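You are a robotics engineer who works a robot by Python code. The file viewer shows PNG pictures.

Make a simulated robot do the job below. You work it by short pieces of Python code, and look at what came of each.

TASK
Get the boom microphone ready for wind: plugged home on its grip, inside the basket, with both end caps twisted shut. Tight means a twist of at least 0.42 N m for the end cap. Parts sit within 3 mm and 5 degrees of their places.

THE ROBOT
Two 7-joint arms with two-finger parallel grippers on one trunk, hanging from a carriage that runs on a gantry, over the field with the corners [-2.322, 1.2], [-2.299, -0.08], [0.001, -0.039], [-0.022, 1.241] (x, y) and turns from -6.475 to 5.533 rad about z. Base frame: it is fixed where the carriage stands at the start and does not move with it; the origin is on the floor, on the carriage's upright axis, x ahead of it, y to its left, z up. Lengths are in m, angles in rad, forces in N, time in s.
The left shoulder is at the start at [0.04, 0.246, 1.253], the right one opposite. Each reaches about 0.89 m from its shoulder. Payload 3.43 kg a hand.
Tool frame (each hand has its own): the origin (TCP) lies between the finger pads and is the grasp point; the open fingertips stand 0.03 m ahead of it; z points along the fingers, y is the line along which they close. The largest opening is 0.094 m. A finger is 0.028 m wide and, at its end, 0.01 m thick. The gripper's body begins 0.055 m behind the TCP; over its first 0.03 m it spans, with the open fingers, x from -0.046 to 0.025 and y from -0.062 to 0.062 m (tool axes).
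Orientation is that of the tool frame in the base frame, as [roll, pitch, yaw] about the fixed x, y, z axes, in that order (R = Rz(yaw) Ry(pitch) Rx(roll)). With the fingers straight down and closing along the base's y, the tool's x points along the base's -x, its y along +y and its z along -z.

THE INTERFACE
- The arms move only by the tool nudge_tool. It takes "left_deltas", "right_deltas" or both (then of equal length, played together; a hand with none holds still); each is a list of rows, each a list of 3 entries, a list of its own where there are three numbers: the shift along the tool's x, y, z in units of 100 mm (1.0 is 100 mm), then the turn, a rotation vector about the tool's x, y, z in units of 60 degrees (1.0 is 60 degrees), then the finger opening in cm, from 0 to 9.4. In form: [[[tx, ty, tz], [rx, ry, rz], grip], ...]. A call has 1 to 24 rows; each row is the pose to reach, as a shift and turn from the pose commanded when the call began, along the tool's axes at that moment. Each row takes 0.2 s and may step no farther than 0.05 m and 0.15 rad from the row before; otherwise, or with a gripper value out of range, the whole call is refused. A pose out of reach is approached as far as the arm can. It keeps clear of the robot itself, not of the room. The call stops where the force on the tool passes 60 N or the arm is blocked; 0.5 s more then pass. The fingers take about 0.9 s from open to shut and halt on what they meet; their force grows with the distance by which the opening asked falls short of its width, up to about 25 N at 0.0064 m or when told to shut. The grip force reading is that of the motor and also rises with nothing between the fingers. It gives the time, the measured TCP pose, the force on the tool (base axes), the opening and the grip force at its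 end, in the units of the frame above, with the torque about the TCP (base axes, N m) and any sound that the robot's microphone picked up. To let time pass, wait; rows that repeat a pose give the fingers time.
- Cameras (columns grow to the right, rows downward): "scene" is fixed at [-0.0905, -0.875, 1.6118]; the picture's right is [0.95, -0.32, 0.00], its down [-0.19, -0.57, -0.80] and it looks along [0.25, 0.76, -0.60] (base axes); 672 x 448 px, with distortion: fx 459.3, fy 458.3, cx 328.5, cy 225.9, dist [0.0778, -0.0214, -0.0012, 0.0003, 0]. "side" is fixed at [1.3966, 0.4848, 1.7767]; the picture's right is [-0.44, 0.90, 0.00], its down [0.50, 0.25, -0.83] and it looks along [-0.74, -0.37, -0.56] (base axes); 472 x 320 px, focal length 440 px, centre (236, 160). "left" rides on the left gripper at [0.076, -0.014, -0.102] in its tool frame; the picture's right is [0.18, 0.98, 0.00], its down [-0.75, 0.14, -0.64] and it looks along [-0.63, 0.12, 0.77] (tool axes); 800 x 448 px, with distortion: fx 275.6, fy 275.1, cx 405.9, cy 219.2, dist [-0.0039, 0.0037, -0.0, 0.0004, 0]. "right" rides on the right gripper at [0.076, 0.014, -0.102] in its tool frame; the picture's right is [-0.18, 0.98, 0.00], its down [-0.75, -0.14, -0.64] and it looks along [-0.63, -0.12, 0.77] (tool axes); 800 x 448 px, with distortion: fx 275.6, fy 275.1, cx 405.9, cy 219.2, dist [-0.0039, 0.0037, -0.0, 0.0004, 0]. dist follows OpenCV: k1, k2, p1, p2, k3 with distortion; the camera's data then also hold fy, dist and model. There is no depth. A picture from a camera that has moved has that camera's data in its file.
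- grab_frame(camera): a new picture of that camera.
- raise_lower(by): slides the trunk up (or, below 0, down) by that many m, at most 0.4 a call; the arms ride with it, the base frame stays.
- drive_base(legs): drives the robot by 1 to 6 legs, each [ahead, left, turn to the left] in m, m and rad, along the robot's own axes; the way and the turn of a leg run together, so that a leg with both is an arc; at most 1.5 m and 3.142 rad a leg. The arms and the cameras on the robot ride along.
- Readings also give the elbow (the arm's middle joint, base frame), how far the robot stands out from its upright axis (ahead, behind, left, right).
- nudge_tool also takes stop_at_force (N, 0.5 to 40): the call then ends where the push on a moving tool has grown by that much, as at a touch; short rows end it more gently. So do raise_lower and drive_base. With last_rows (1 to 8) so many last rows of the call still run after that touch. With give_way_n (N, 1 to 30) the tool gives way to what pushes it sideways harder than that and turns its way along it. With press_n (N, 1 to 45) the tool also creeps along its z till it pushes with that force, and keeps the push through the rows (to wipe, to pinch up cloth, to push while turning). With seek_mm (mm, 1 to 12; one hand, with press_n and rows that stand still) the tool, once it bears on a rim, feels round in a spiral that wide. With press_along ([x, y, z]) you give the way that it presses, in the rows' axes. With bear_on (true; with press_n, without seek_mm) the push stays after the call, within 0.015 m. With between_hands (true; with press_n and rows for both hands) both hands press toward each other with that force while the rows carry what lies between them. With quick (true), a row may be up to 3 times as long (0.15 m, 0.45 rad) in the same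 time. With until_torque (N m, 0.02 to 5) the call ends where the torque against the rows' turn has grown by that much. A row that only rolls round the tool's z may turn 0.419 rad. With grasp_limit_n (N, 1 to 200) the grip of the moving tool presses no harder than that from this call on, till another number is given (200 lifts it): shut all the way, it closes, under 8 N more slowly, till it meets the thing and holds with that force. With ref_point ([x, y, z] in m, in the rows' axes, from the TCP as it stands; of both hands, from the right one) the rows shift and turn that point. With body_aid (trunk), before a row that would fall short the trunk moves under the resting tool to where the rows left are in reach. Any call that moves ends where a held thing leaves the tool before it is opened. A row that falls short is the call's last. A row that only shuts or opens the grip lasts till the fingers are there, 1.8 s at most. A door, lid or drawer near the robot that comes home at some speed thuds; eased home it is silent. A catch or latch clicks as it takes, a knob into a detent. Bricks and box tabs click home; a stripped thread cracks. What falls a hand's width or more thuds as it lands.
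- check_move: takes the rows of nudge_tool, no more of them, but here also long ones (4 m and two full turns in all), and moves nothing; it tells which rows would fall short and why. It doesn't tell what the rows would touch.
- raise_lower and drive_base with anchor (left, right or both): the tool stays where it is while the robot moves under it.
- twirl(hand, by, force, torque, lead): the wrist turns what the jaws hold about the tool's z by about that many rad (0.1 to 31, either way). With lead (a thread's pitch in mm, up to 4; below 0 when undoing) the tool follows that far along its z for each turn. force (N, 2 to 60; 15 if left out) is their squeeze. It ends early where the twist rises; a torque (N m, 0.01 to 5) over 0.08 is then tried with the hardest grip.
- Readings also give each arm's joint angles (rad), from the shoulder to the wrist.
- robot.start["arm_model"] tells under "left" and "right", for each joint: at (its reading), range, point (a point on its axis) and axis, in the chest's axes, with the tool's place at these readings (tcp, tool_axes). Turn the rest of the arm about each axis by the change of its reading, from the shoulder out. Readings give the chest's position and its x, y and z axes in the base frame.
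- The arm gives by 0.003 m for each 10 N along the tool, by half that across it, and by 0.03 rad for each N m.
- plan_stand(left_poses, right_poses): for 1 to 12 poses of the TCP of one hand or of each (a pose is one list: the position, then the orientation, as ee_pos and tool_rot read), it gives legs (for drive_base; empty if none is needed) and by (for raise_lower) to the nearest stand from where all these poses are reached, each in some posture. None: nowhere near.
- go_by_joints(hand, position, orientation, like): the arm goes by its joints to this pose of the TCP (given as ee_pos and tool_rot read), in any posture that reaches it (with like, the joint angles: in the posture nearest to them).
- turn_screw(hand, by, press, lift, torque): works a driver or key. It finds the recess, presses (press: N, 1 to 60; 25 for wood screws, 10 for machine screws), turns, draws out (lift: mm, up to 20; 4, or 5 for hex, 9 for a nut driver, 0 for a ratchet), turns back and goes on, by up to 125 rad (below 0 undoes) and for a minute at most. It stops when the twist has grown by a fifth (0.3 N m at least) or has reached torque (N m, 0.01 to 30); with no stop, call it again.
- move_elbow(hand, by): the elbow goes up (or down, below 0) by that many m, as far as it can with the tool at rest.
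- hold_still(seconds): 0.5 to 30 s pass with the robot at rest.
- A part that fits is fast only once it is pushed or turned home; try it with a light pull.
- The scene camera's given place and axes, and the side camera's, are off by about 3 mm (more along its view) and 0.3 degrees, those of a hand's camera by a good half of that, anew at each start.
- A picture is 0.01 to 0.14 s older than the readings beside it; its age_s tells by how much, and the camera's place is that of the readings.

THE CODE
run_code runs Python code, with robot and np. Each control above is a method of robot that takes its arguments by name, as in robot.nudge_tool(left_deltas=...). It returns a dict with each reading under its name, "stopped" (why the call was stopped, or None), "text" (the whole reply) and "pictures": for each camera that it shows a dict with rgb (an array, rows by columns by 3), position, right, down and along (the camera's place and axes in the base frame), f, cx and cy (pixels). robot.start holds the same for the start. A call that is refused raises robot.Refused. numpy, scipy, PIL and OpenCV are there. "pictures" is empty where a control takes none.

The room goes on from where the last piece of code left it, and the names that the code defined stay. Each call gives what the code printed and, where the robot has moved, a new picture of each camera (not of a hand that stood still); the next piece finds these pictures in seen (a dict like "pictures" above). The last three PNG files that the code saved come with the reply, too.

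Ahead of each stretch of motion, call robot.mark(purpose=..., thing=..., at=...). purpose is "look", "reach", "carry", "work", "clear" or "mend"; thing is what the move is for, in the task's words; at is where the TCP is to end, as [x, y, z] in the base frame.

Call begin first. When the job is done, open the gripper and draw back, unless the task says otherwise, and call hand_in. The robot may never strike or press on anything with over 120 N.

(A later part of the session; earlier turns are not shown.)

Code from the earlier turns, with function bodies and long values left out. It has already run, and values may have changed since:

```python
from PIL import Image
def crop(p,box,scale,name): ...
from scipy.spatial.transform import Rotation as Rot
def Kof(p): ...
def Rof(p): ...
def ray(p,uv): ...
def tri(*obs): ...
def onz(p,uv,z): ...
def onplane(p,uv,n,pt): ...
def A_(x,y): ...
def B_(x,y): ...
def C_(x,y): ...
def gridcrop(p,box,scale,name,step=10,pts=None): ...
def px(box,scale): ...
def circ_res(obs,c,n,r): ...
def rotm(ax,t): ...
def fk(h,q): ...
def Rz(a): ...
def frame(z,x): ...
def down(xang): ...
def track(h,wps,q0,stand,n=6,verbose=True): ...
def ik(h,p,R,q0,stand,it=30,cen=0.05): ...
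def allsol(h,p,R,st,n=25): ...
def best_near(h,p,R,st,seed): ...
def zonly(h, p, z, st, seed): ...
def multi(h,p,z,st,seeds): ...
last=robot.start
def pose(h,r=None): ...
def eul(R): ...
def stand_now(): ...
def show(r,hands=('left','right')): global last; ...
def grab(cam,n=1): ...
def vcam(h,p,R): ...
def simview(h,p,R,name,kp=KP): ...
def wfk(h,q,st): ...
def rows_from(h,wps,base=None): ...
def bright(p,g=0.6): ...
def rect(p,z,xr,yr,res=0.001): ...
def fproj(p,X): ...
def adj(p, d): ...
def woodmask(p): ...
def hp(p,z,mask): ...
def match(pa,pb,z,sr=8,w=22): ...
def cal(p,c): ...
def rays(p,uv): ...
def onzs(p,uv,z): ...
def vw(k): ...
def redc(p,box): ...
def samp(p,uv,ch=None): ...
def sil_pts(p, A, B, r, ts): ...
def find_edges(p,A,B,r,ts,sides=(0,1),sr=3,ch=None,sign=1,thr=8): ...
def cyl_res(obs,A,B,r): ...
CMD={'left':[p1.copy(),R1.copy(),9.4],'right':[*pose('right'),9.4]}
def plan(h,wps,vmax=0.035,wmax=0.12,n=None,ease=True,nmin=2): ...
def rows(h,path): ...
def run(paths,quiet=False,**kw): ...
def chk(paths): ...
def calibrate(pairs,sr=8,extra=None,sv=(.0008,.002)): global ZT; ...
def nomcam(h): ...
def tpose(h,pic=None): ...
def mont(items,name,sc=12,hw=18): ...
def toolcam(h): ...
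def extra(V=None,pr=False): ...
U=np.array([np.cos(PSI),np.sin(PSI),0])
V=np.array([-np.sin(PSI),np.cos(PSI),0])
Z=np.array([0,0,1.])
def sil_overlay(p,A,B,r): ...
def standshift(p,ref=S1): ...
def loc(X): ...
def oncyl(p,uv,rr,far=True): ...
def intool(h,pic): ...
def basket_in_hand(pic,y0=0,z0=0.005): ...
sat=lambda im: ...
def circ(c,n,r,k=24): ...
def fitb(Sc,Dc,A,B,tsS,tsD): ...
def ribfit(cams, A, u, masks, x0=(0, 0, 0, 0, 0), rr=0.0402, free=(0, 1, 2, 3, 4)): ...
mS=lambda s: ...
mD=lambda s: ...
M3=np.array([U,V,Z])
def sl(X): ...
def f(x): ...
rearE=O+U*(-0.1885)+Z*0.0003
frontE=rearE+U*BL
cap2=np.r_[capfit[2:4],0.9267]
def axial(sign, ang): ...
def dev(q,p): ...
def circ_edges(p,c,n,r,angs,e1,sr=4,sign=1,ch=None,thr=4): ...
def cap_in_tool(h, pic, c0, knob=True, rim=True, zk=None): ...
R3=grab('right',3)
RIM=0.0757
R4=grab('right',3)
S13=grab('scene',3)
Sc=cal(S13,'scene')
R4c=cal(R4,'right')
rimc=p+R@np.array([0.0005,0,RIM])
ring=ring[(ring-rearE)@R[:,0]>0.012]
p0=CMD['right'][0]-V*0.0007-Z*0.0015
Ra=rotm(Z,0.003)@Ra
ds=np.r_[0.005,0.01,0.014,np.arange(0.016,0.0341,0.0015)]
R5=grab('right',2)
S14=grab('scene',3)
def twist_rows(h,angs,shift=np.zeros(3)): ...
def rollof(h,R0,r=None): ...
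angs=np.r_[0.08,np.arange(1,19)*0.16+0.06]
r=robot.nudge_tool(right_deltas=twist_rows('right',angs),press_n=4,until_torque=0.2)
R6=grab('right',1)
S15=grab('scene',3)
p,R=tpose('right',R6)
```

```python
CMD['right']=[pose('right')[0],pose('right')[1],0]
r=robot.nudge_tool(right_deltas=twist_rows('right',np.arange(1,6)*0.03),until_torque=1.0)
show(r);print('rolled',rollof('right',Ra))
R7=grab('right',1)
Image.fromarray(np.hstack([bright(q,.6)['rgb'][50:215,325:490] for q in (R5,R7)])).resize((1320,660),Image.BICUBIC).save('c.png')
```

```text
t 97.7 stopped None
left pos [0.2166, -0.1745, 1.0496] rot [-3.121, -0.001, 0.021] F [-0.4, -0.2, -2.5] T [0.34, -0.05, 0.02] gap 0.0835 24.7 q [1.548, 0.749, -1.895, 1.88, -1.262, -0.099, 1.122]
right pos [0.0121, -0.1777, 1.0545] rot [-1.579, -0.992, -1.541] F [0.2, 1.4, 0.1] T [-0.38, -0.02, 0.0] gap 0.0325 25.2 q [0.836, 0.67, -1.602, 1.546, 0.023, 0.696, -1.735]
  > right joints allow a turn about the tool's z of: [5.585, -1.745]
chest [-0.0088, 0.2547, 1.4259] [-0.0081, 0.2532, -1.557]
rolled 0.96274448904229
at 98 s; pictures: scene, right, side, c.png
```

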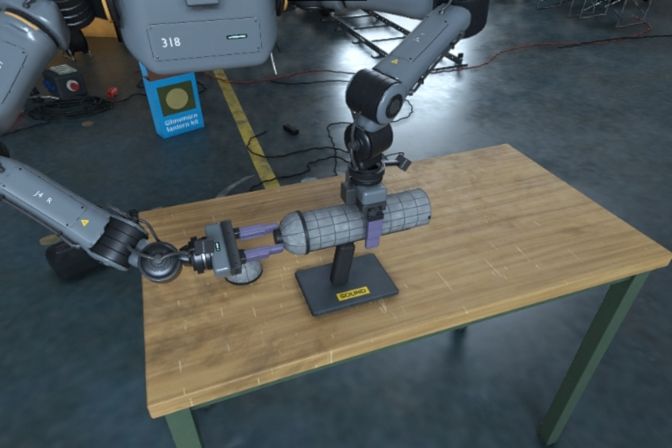

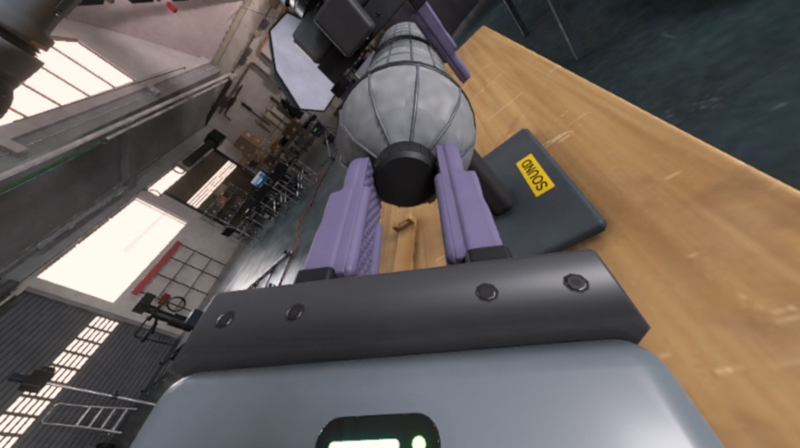

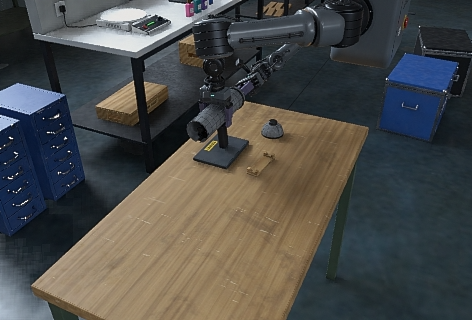

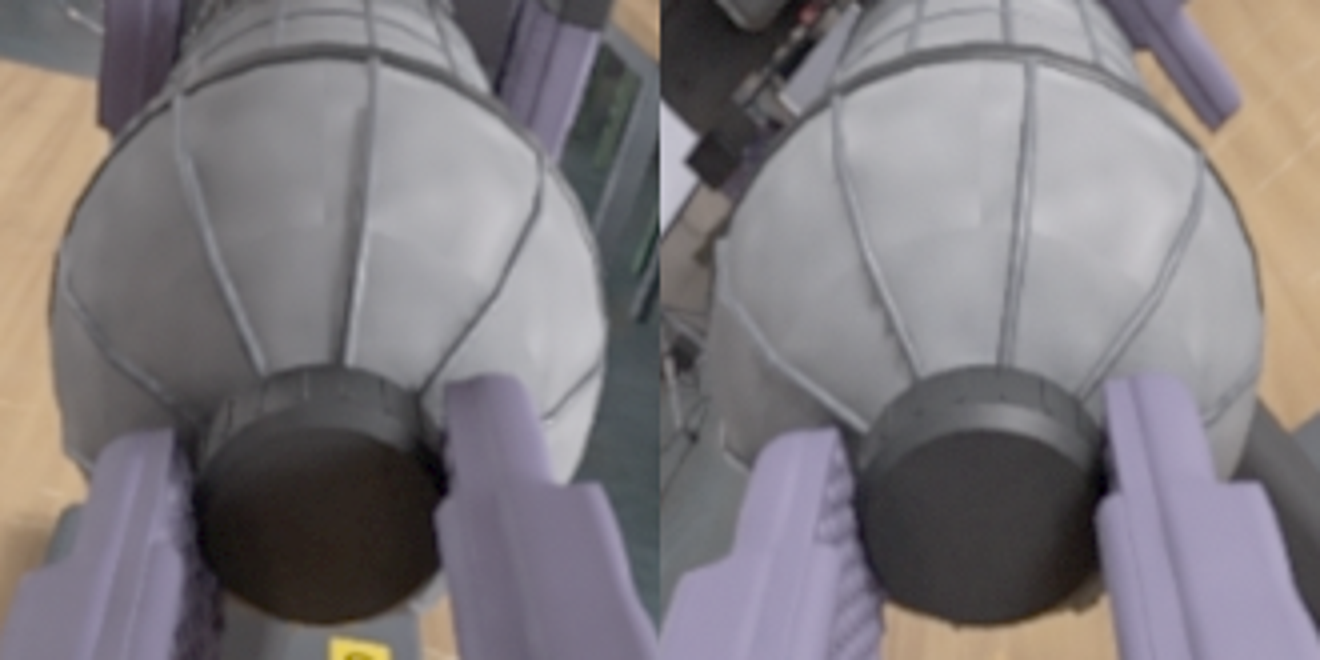

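```python
CMD['right'][1]=CMD['right'][1]@rotm(Z,0.15)
r=robot.nudge_tool(right_deltas=twist_rows('right',np.arange(1,6)*0.03),until_torque=0.3)
show(r);print('rolled',rollof('right',Ra))
R7=grab('right',1)
Image.fromarray(np.hstack([bright(q,.6)['rgb'][50:215,325:490] for q in (R5,R7)])).resize((1320,660),Image.BICUBIC).save('c.png')
```

```text
t 98.9 stopped None
left pos [0.2168, -0.1744, 1.0496] rot [-3.121, -0.001, 0.021] F [-0.2, 0.5, -2.7] T [0.33, -0.12, 0.03] gap 0.0835 24.5 q [1.548, 0.75, -1.895, 1.88, -1.262, -0.101, 1.122]
right pos [0.0112, -0.1781, 1.0562] rot [-1.569, -0.84, -1.552] F [0.4, 0.1, 0.7] T [-0.34, -0.06, -0.05] gap 0.0322 24.6 q [0.812, 0.67, -1.564, 1.545, -0.01, 0.7, -1.6]
  > right joints allow a turn about the tool's z of: [5.411, -1.92]
chest [-0.0087, 0.2547, 1.4259] [-0.0081, 0.2532, -1.557]
rolled 1.1147686391820317
at 99 s; pictures: scene, right, side, c.png
```

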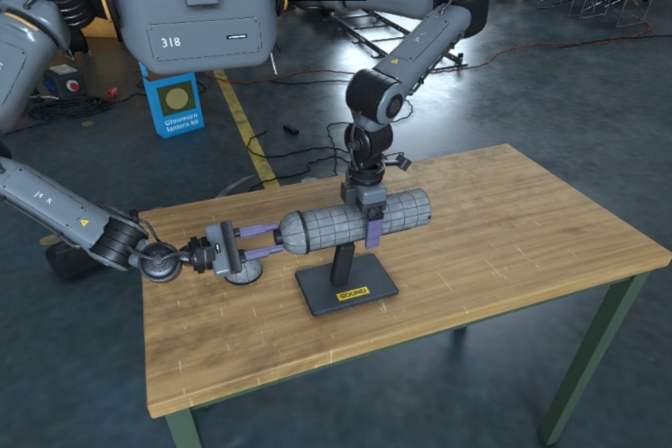

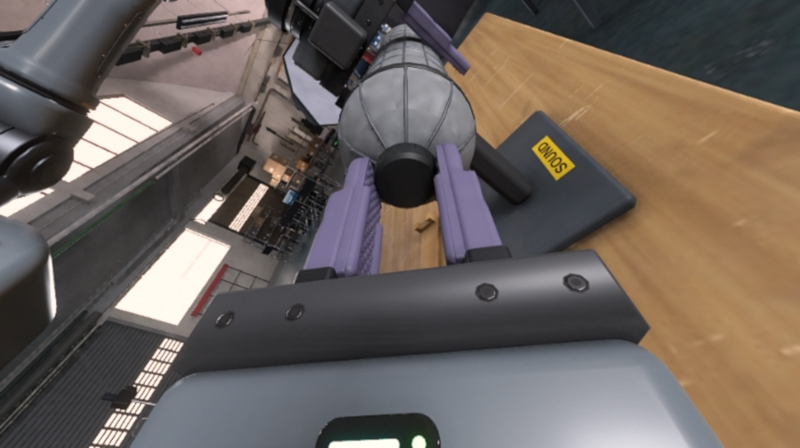

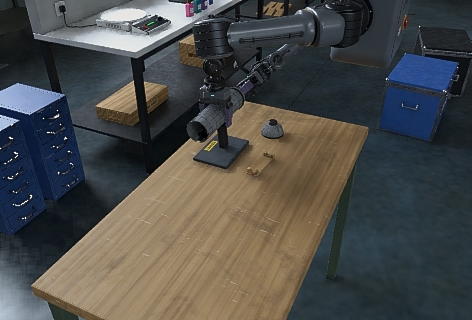

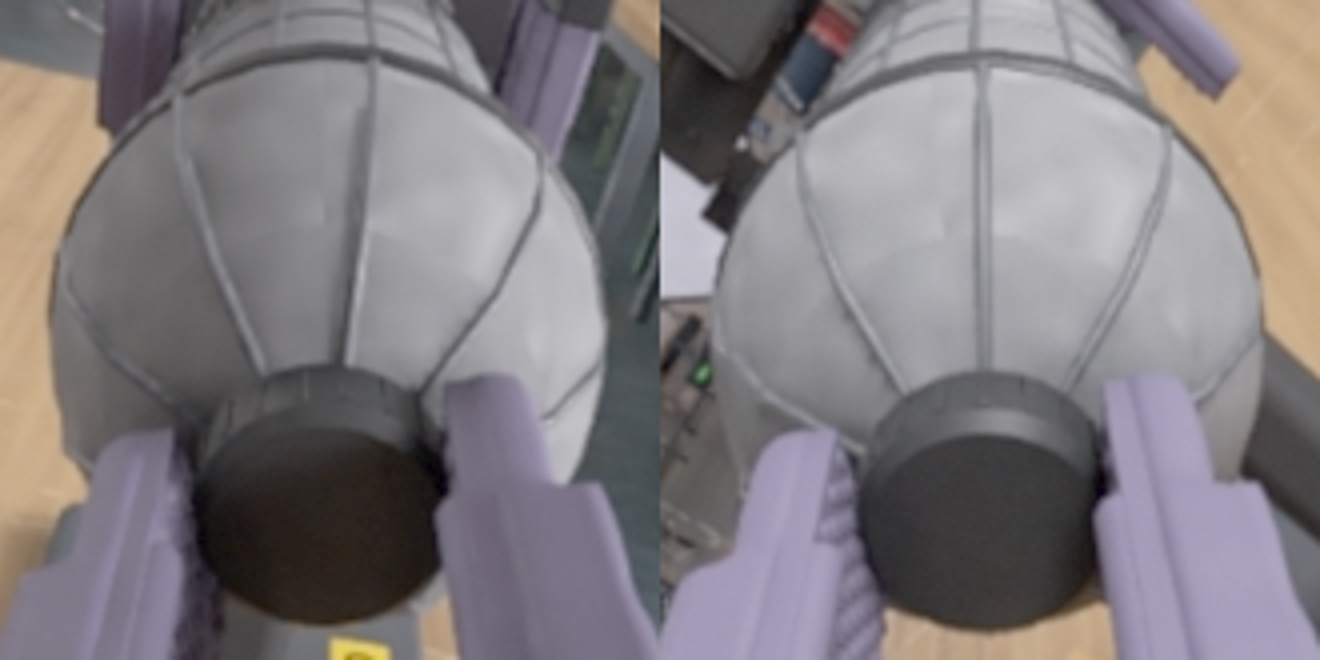

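```python
CMD['right'][1]=CMD['right'][1]@rotm(Z,0.15)
pk,Rk=CMD['right'][0].copy(),CMD['right'][1].copy()
print('axis dir',M3@Rk[:,2]*1000,'cmd',sl(pk),'meas',sl(pose('right')[0]),sl(tpose('right',R7)[0]))
ck=cap_in_tool('right',R7,np.array([0,0,0.0302]))
robot.mark(purpose='reach',thing='end cap',at=(pk+U*0.052).tolist())
path=[(pk,Rk,9.4),(pk+U*0.003,Rk,9.4),(pk+U*0.008,Rk,9.4),(pk+U*0.016,Rk,9.4),(pk+U*0.026,Rk,9.4),(pk+U*0.036,Rk,9.4),(pk+U*0.045,Rk,9.4),(pk+U*0.052,Rk,9.4)]
run({'right':path},stop_at_force=5)
R8=grab('right',2);S16=grab('scene',3)
gridcrop(bright(S16,.7),(245,195,335,270),13,'a.png');gridcrop(bright(R8,.6),(260,60,560,290),4,'b.png',20)
```

```text
axis dir [999.9838   4.7843  -3.08  ] cmd [-259.8    0.9   -1.6] meas [-260.7    0.3    0.2] [-261.3   -0.5   -0.6]
14 12 15 knob base in tool mm [ 0.2171 -0.551  29.8195] [ 2.2  1.1  0.2  3.   1.6  0.8  0.8  0.7  0.5  0.5  0.4  0.9  2.   1.6  0.3  0.4  0.3  0.7  0.7  1.   1.   1.1  1.4  1.5  1.5  1.4  0.2  2.9  1.   3.3  1.5
  0.8  0.8  0.4  0.   0.4  0.   0.1  0.2  0.1  0.4 -1.3]
t 102.6 stopped None
right pos [0.064, -0.1783, 1.0555] rot [-1.572, -0.841, -1.55] F [-0.2, 0.0, -0.1] T [0.01, 0.01, 0.0] gap 0.0939 0.1 q [0.812, 0.555, -1.562, 1.501, -0.014, 0.627, -1.606]
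  > right joints allow a turn about the tool's z of: [5.411, -1.92]
chest [-0.0088, 0.2547, 1.4259] [-0.0081, 0.2532, -1.557]
right meas-cmd mm [-0.1 -1.7  1.1] mrad [-11.9  -2.5  -1.4]
at 103 s; pictures: scene, right, side, a.png, b.png
```

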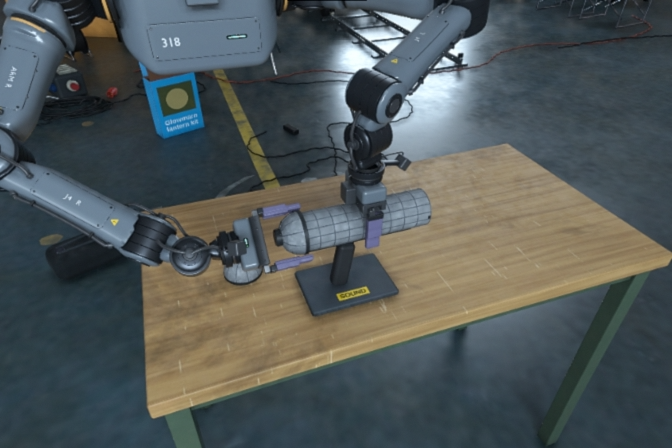

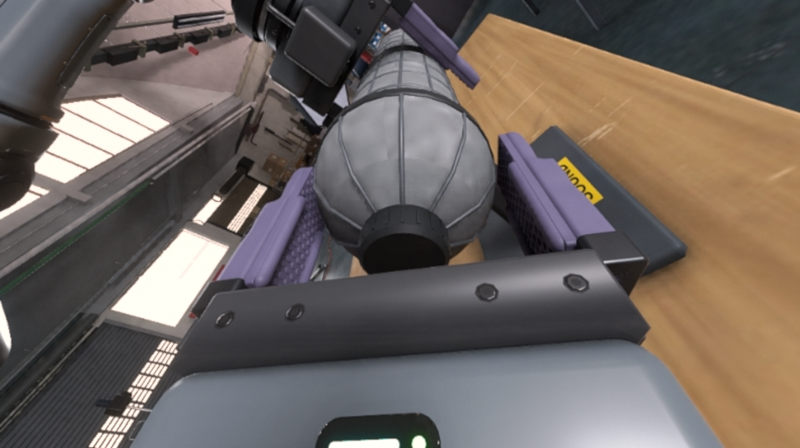

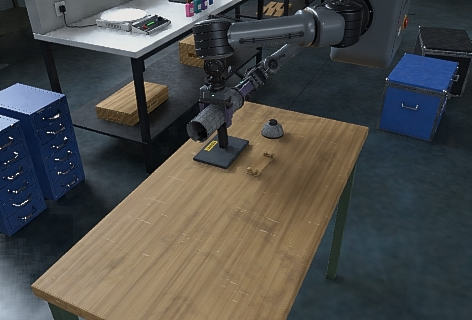

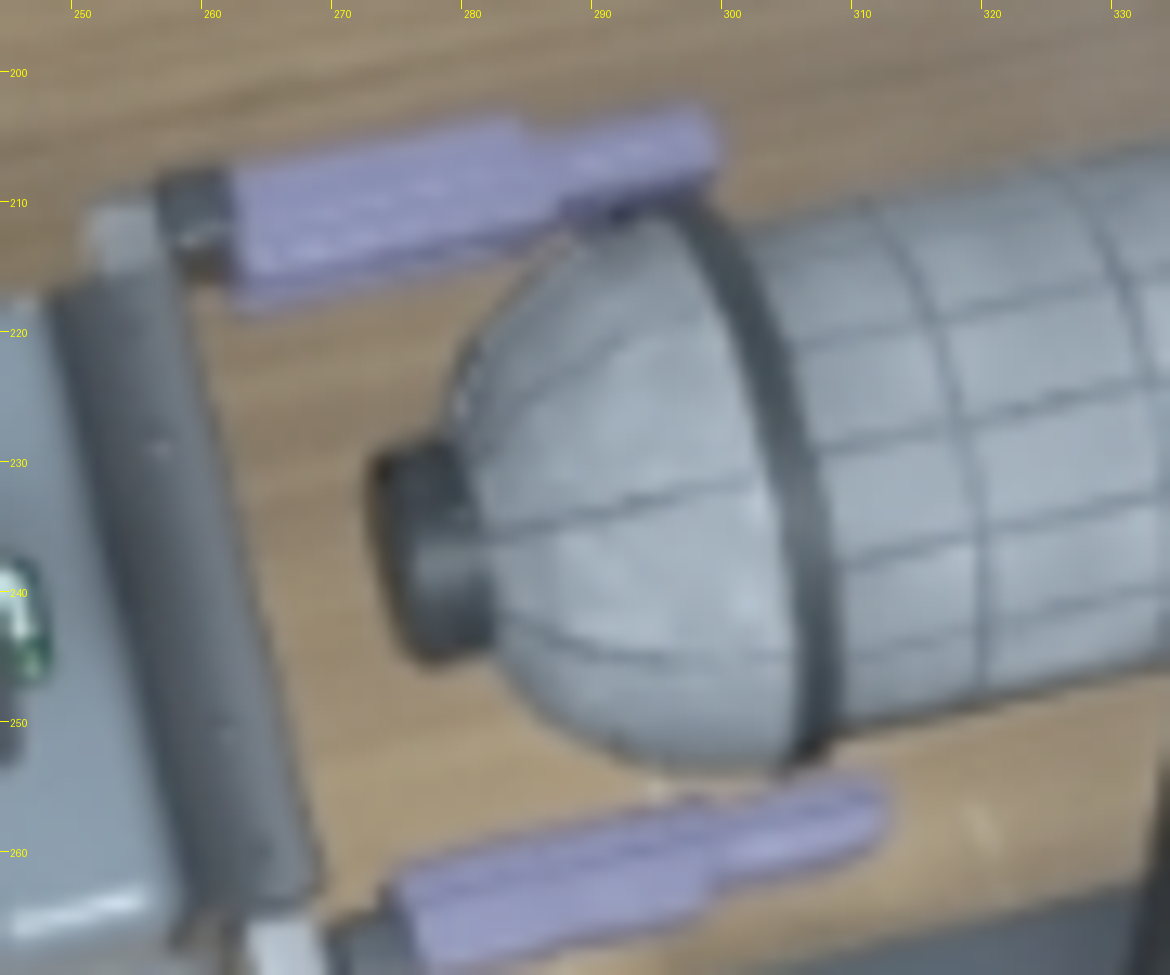

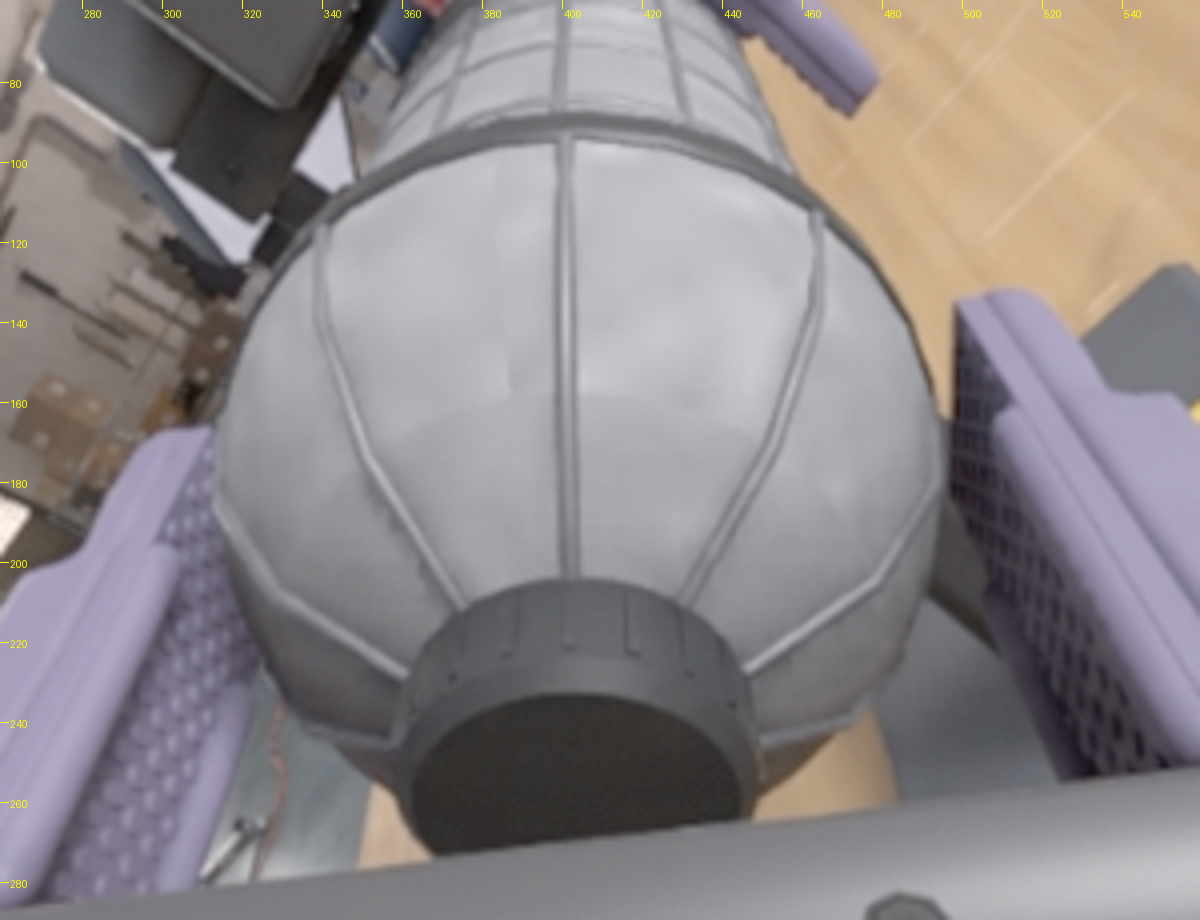

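```python
pk=CMD['right'][0]+U*0.0015
robot.mark(purpose='work',thing='end cap',at=pk.tolist())
run({'right':[(pk,Rk,9.4),(pk,Rk,0.0)]})
R9=grab('right',1)
r=robot.nudge_tool(right_deltas=twist_rows('right',np.arange(1,7)*0.02),until_torque=0.62)
show(r);print('rolled',rollof('right',Ra))
R10=grab('right',1)
Image.fromarray(np.hstack([bright(q,.6)['rgb'][60:260,305:505] for q in (R9,R10)])).resize((1400,700),Image.BICUBIC).save('c.png')
```

```text
t 104.0 stopped None
right pos [0.0671, -0.1781, 1.0549] rot [-1.57, -0.84, -1.547] F [1.0, 2.2, -0.3] T [0.01, 0.01, 0.01] gap 0.0866 24.9 q [0.812, 0.548, -1.562, 1.496, -0.016, 0.63, -1.604]
  > right joints allow a turn about the tool's z of: [5.411, -1.92]
chest [-0.0087, 0.2548, 1.4259] [-0.0081, 0.2532, -1.557]
right meas-cmd mm [ 1.5 -1.5  0.5] mrad [-10.9  -3.9   3.1]
t 106.3 stopped None
left pos [0.2166, -0.175, 1.0495] rot [-3.122, 0.001, 0.021] F [0.4, -1.6, -4.0] T [0.41, -0.06, 0.07] gap 0.0835 24.4 q [1.546, 0.75, -1.894, 1.878, -1.258, -0.099, 1.119]
right pos [0.0669, -0.1778, 1.0553] rot [-1.572, -0.729, -1.549] F [1.2, 2.0, -0.6] T [-0.41, 0.05, 0.17] gap 0.0866 25.1 q [0.794, 0.552, -1.534, 1.501, -0.042, 0.623, -1.511]
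  > right joints allow a turn about the tool's z of: [5.236, -2.094]
chest [-0.0087, 0.2548, 1.4259] [-0.0081, 0.2532, -1.557]
rolled 1.2257674523304691
at 106 s; pictures: scene, right, side, c.png
```

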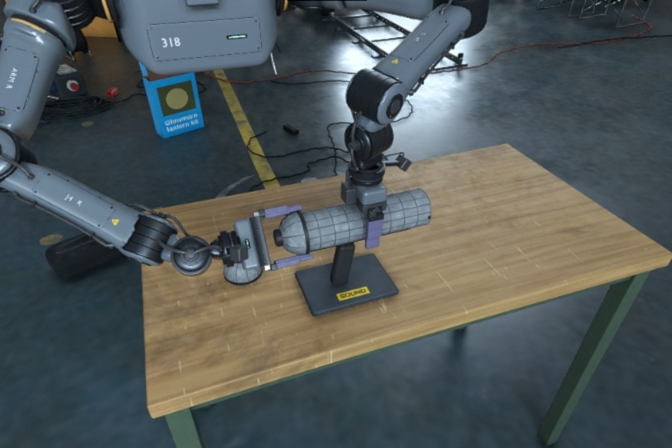

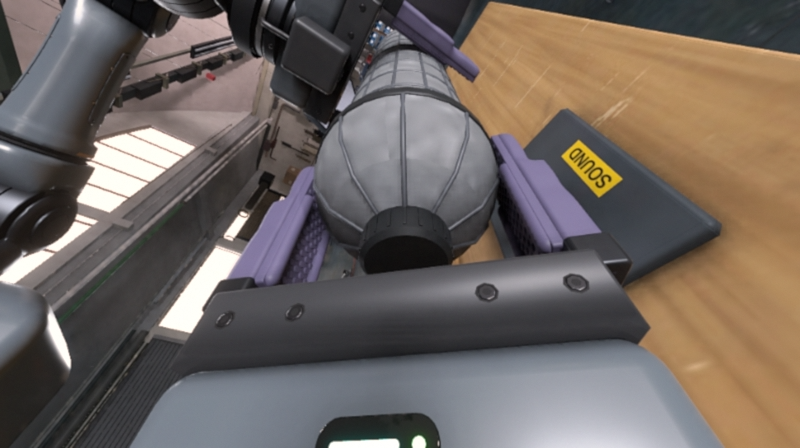

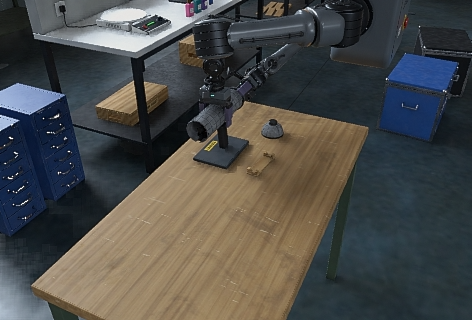

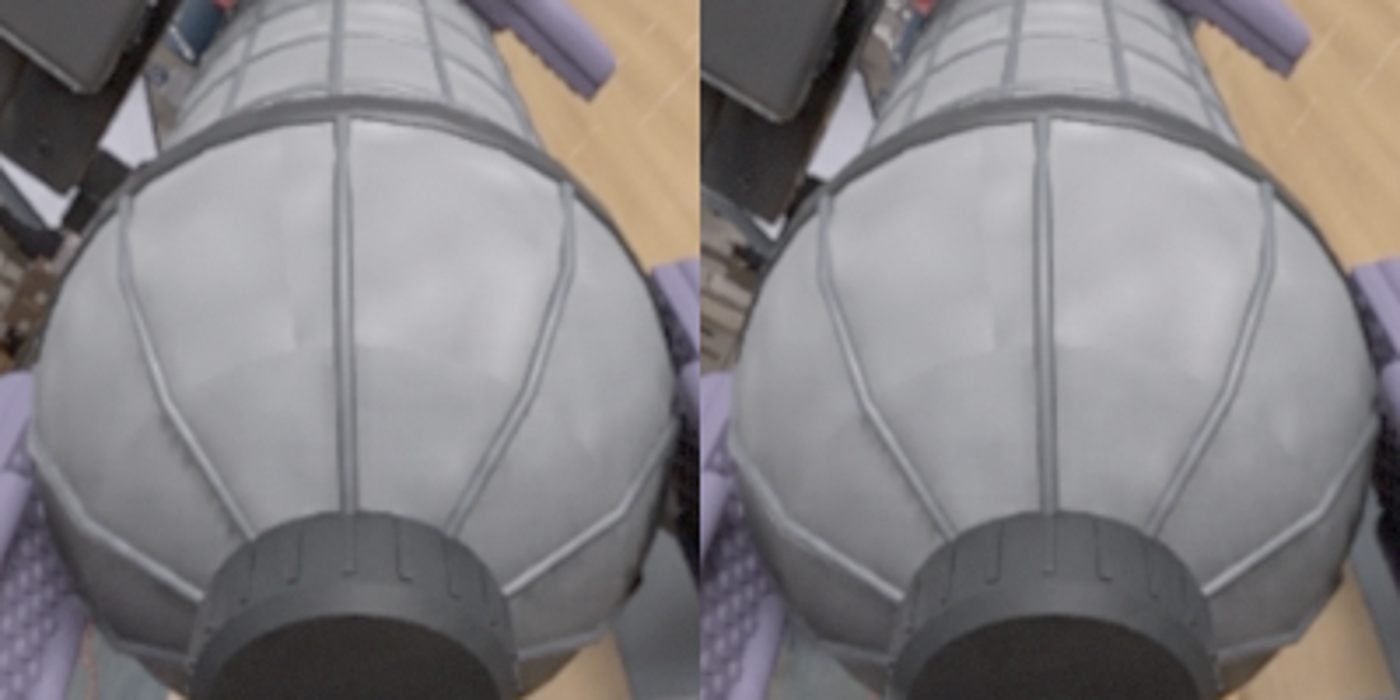

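```python
CMD['right'][1]=CMD['right'][1]@rotm(Z,0.12)
r=robot.nudge_tool(right_deltas=twist_rows('right',np.arange(1,9)*0.03),until_torque=0.25)
show(r);print('rolled',rollof('right',Ra))
if not r['stopped']: CMD['right'][1]=CMD['right'][1]@rotm(Z,0.24)
R11=grab('right',1)
Image.fromarray(np.hstack([bright(q,.6)['rgb'][60:260,305:505] for q in (R9,R11)])).resize((1400,700),Image.BICUBIC).save('c.png')
```

```text
t 107.4 stopped stopped in row 4 (right hand): the torque grew by the amount asked; the commanded pose is now the measured one
left pos [0.2165, -0.1746, 1.0496] rot [-3.113, 0.003, 0.022] F [0.2, 0.4, -3.1] T [-0.02, 0.0, -0.04] gap 0.0835 25.3 q [1.546, 0.75, -1.892, 1.874, -1.262, -0.091, 1.117]
right pos [0.0664, -0.177, 1.0552] rot [-1.574, -0.684, -1.546] F [-0.6, 1.2, 0.7] T [0.0, 0.01, 0.05] gap 0.0866 25.1 q [0.789, 0.552, -1.524, 1.501, -0.056, 0.623, -1.473]
  > right joints allow a turn about the tool's z of: [5.236, -2.094]
  > stopped in row 4 (right hand): the torque grew by the amount asked; the commanded pose is now the measured one
chest [-0.0087, 0.2547, 1.4259] [-0.0081, 0.2532, -1.557]
rolled 1.2707618931337163
at 107 s; pictures: scene, side, c.png
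```

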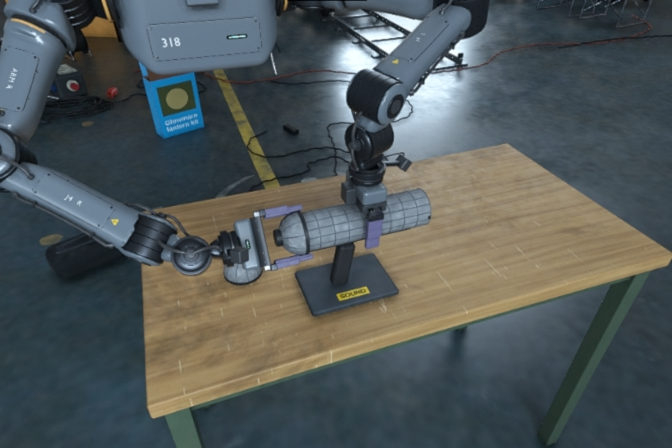

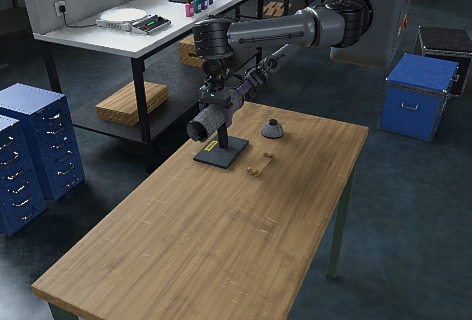

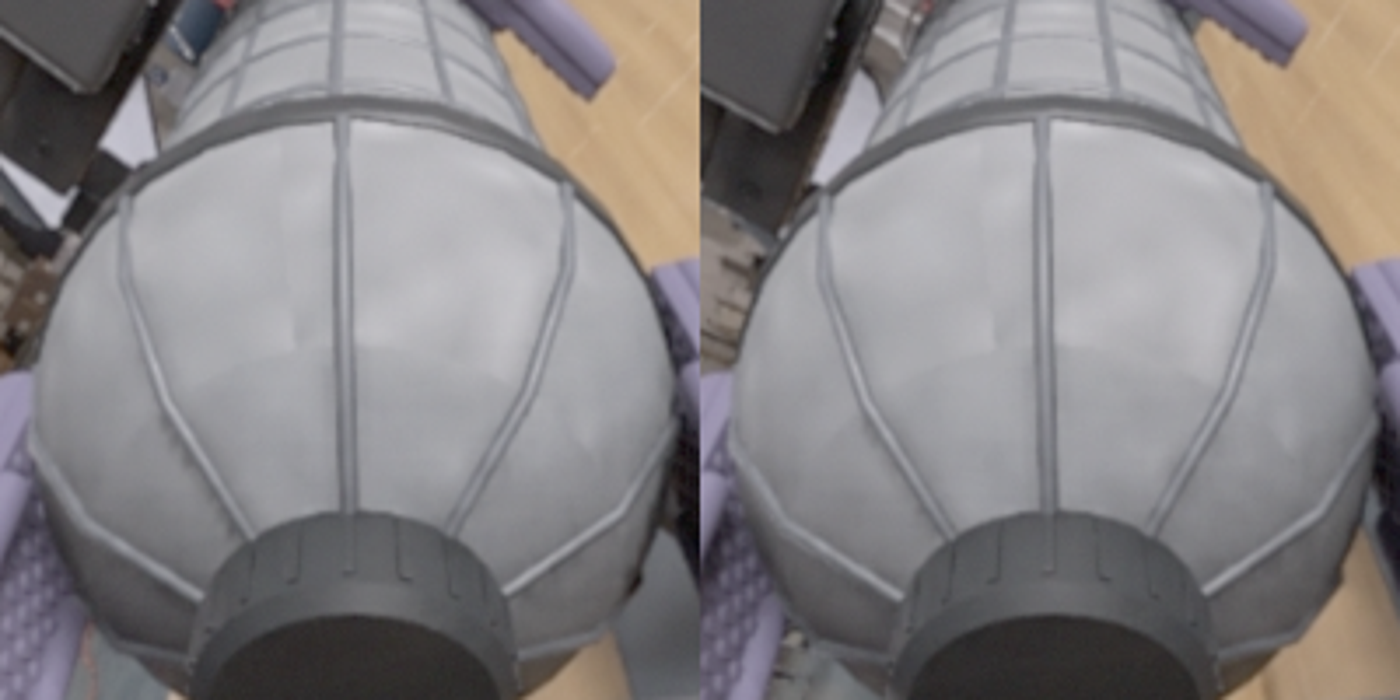

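```python
CMD['right']=[pose('right')[0],pose('right')[1],0]
r=robot.nudge_tool(right_deltas=twist_rows('right',[0.015,0.028,0.038]))
show(r);print('rolled',rollof('right',Ra))
CMD['right'][1]=CMD['right'][1]@rotm(Z,0.038)
R12=grab('right',1)
Image.fromarray(np.hstack([bright(q,.6)['rgb'][50:130,345:465] for q in (R11,R12)])).resize((1440,480),Image.BICUBIC).save('c.png')
```

```text
t 108.1 stopped None
left pos [0.2166, -0.175, 1.0495] rot [-3.102, 0.004, 0.023] F [0.7, -1.6, -3.3] T [0.37, -0.04, 0.08] gap 0.0835 24.4 q [1.546, 0.745, -1.892, 1.864, -1.265, -0.077, 1.112]
right pos [0.0664, -0.1775, 1.0551] rot [-1.573, -0.67, -1.546] F [0.8, -0.7, -3.6] T [-0.72, -0.11, -0.08] gap 0.0866 24.8 q [0.787, 0.55, -1.52, 1.501, -0.061, 0.623, -1.463]
  > right joints allow a turn about the tool's z of: [5.236, -2.269]
chest [-0.0087, 0.2545, 1.4259] [-0.0081, 0.2532, -1.557]
rolled 1.2847619353681952
at 108 s; pictures: scene, side, c.png
```

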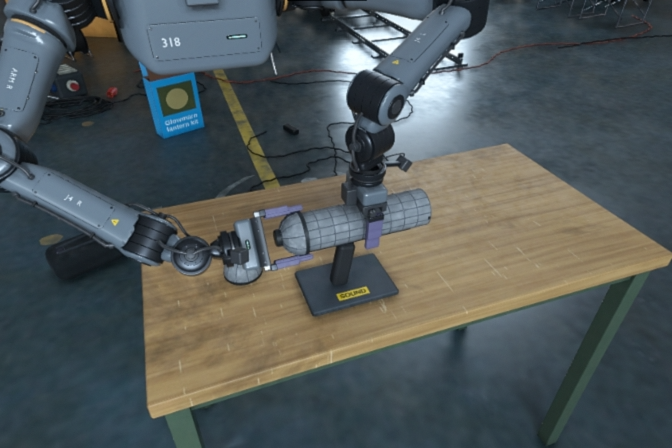

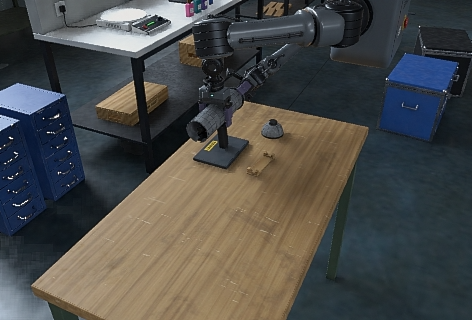

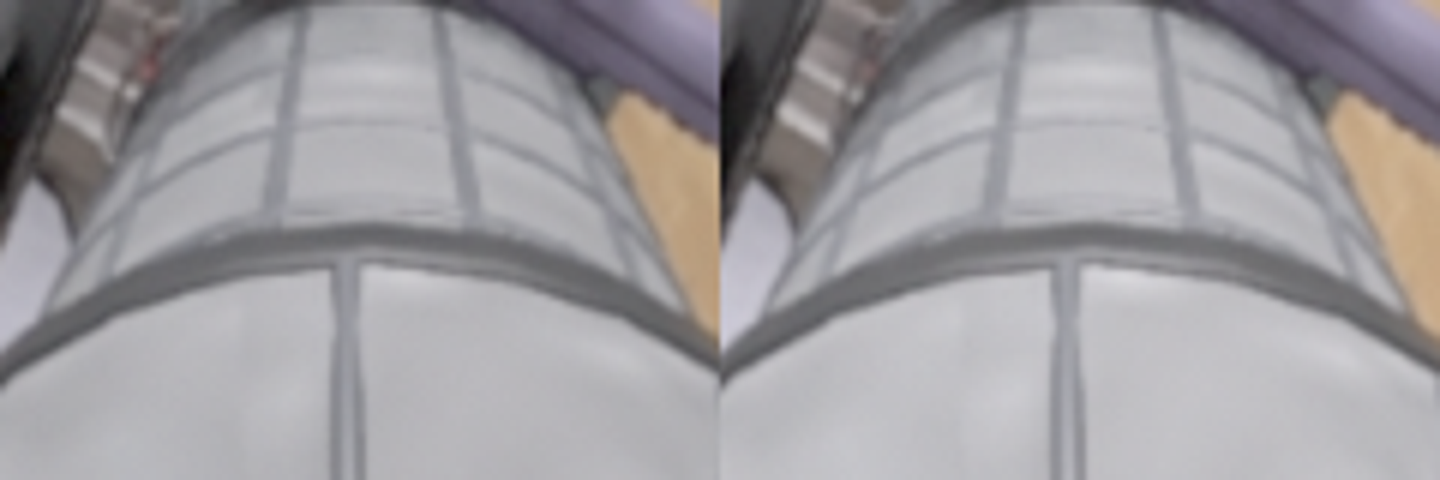

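```python
ptl=tpose('left')[0];print(ptl)
CMD['left']=[(np.array([0.2165,-0.1746,1.0496])+ptl)/2,Rot.from_euler('xyz',[-3.113,0.003,0.022]).as_matrix(),0]
pl0,Rl0=CMD['left'][0].copy(),CMD['left'][1].copy();pr0,Rr0=CMD['right'][0].copy(),CMD['right'][1].copy()
Rc2=down(0);pre2=cap2+Z*0.056
CMD['left'][2]=9.4;CMD['right'][2]=9.4
pathL=plan('left',[(pl0+Z*0.035,Rl0,9.4),(pl0+[-0.008,0.006,0.088],down(1),9.4),((0.10,-0.085,1.135),Rc2,9.4),((-0.005,-0.056,1.05),Rc2,9.4),(pre2,Rc2,9.4)],vmax=0.03)
pathR=plan('right',[(pr0-U*0.03,Rr0,9.4),(pr0-U*0.08,Rr0,9.4),((-0.19,-0.185,1.10),Rr0,9.4)],vmax=0.025)
print(len(pathL),len(pathR))
pathR+= [pathR[-1]]*(len(pathL)-len(pathR))
chk({'left':pathL,'right':pathR})
track('left',[('a',w[0],w[1]) for w in pathL[::4]]+[('pre',pre2,Rc2),('g',np.r_[cap2[:2],0.911],Rc2)],last['left_joint angles'],stand_now(),n=2);
```

```text
[ 0.22   -0.1739  1.0519]
16 12
every row is in reach
a          err 0.000 marg 0.30 [ 1.75  0.71 -2.11  1.92 -1.14  0.01  1.18] elb [ 0.44 -0.05  1.46]
a          err 0.000 marg 0.32 [ 1.97  0.66 -2.14  2.12 -1.14  0.1   1.39] elb [ 0.43 -0.05  1.52]
a          err 0.000 marg 0.27 [ 1.95  0.34 -2.08  2.24 -1.06  0.06  1.8 ] elb [ 0.33 -0.09  1.53]
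a          err 0.000 marg 0.37 [ 1.72  0.04 -2.1   2.01 -1.04 -0.07  1.9 ] elb [ 0.23 -0.12  1.46]
pre        err 0.000 marg 0.39 [ 1.52 -0.01 -2.11  1.83 -1.06 -0.18  1.79] elb [ 0.21 -0.12  1.39]
g          err 0.000 marg 0.40 [ 1.29  0.01 -2.1   1.64 -1.06 -0.31  1.61] elb [ 0.22 -0.1   1.32]
at 108 s; pictures: scene, side
```

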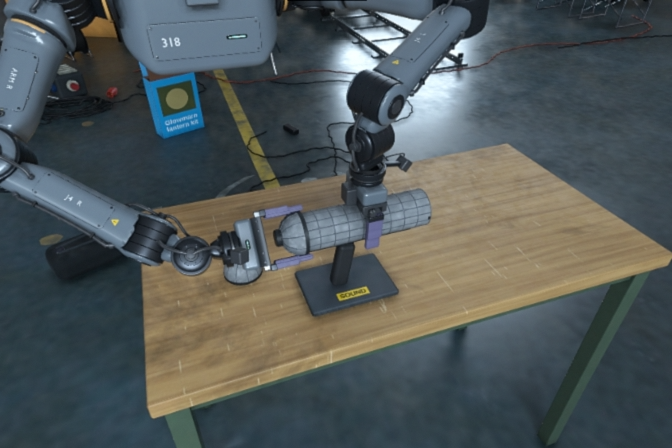

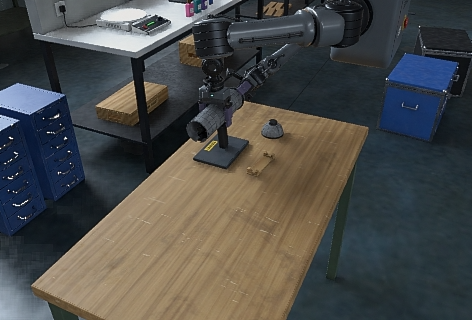

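```python
robot.mark(purpose='clear',thing='basket',at=(pl0+Z*0.088).tolist())
run({'left':[(pl0,Rl0,9.4)],'right':[(pr0,Rr0,9.4)]})
robot.mark(purpose='reach',thing='end cap',at=pre2.tolist())
run({'left':pathL,'right':pathR})
L16=grab('left',3);S17=grab('scene',4);D17=grab('side',4)
p,R=tpose('left',L16);c0=R.T@(cap2-p);print(c0*1000)
cl=cap_in_tool('left',L16,c0)
T=intool('left',L16)
gridcrop(bright(T,.6),(300,40,520,220),6,'a.png',pts=fproj(T,np.vstack([circ(cl-Z*0.0102,Z,.0167),circ(cl+Z*.0459,Z,.0443)])))
gridcrop(bright(S17,.7),(265,180,440,270),7,'b.png');print(standshift(S17)[:3])
```

```text
t 109.0 stopped None
left pos [0.2168, -0.1745, 1.0495] rot [-3.115, 0.004, 0.023] F [-0.8, -0.4, 0.2] T [0.01, -0.01, 0.03] gap 0.0941 0.0 q [1.545, 0.752, -1.892, 1.876, -1.26, -0.094, 1.117]
right pos [0.0655, -0.1774, 1.057] rot [-1.574, -0.647, -1.547] F [-0.1, -0.1, 0.2] T [0.02, 0.03, -0.02] gap 0.0942 0.2 q [0.787, 0.552, -1.515, 1.503, -0.066, 0.621, -1.442]
  > left joints allow a turn about the tool's z of: [4.189, -1.92]
  > right joints allow a turn about the tool's z of: [5.236, -2.269]
chest [-0.0086, 0.2547, 1.426] [-0.0081, 0.2532, -1.557]
left meas-cmd mm [-1.5 -0.2 -1.3] mrad [-2.  1.  1.]
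right meas-cmd mm [-0.9 -0.4  1.8] mrad [-1.   0.1 -0.9]
t 112.5 stopped None
left pos [-0.0295, -0.0581, 0.9781] rot [3.14, -0.005, 0.005] F [-0.6, -0.1, -0.4] T [0.0, -0.02, 0.03] gap 0.0941 0.0 q [1.494, -0.009, -2.086, 1.813, -1.089, -0.194, 1.784]
right pos [-0.1915, -0.1835, 1.0991] rot [-1.574, -0.647, -1.544] F [-0.8, 0.1, 1.1] T [0.0, 0.02, 0.03] gap 0.0942 0.0 q [0.841, 1.093, -1.494, 1.62, -0.084, 1.047, -1.381]
  > left joints allow a turn about the tool's z of: [5.061, -1.396]
  > right joints allow a turn about the tool's z of: [5.061, -2.269]
chest [-0.0091, 0.2538, 1.4236] [-0.0081, 0.2532, -1.557]
left meas-cmd mm [-2.9 -0.3 -4.6] mrad [-1.6 -5.   5. ]
right meas-cmd mm [-1.5  1.5 -0.9] mrad [-1.   0.   2.1]
[ 1.5375 -1.0997 52.1159]
14 12 13 knob base in tool mm [ 0.1853 -0.178  51.9859] [ 0.8  0.8  0.9  0.8  1.   0.7  0.7  0.7  0.6  0.8  0.4  0.3  0.1  0.2  0.8  0.8  0.9  1.   1.5  1.5  1.4  1.3  1.2  1.1  1.6  0.8  0.2  0.2  0.4  0.2  0.1
  0.4  0.4  0.3  0.4  0.3  0.2  0.1  3.5 -0.4]
[[-0.5, 0.125, 0.99], [-0.625, 0.125, 0.99], [-0.375, 0.125, 1.0]]
at 113 s; pictures: scene, right, left, side, a.png, b.png
```

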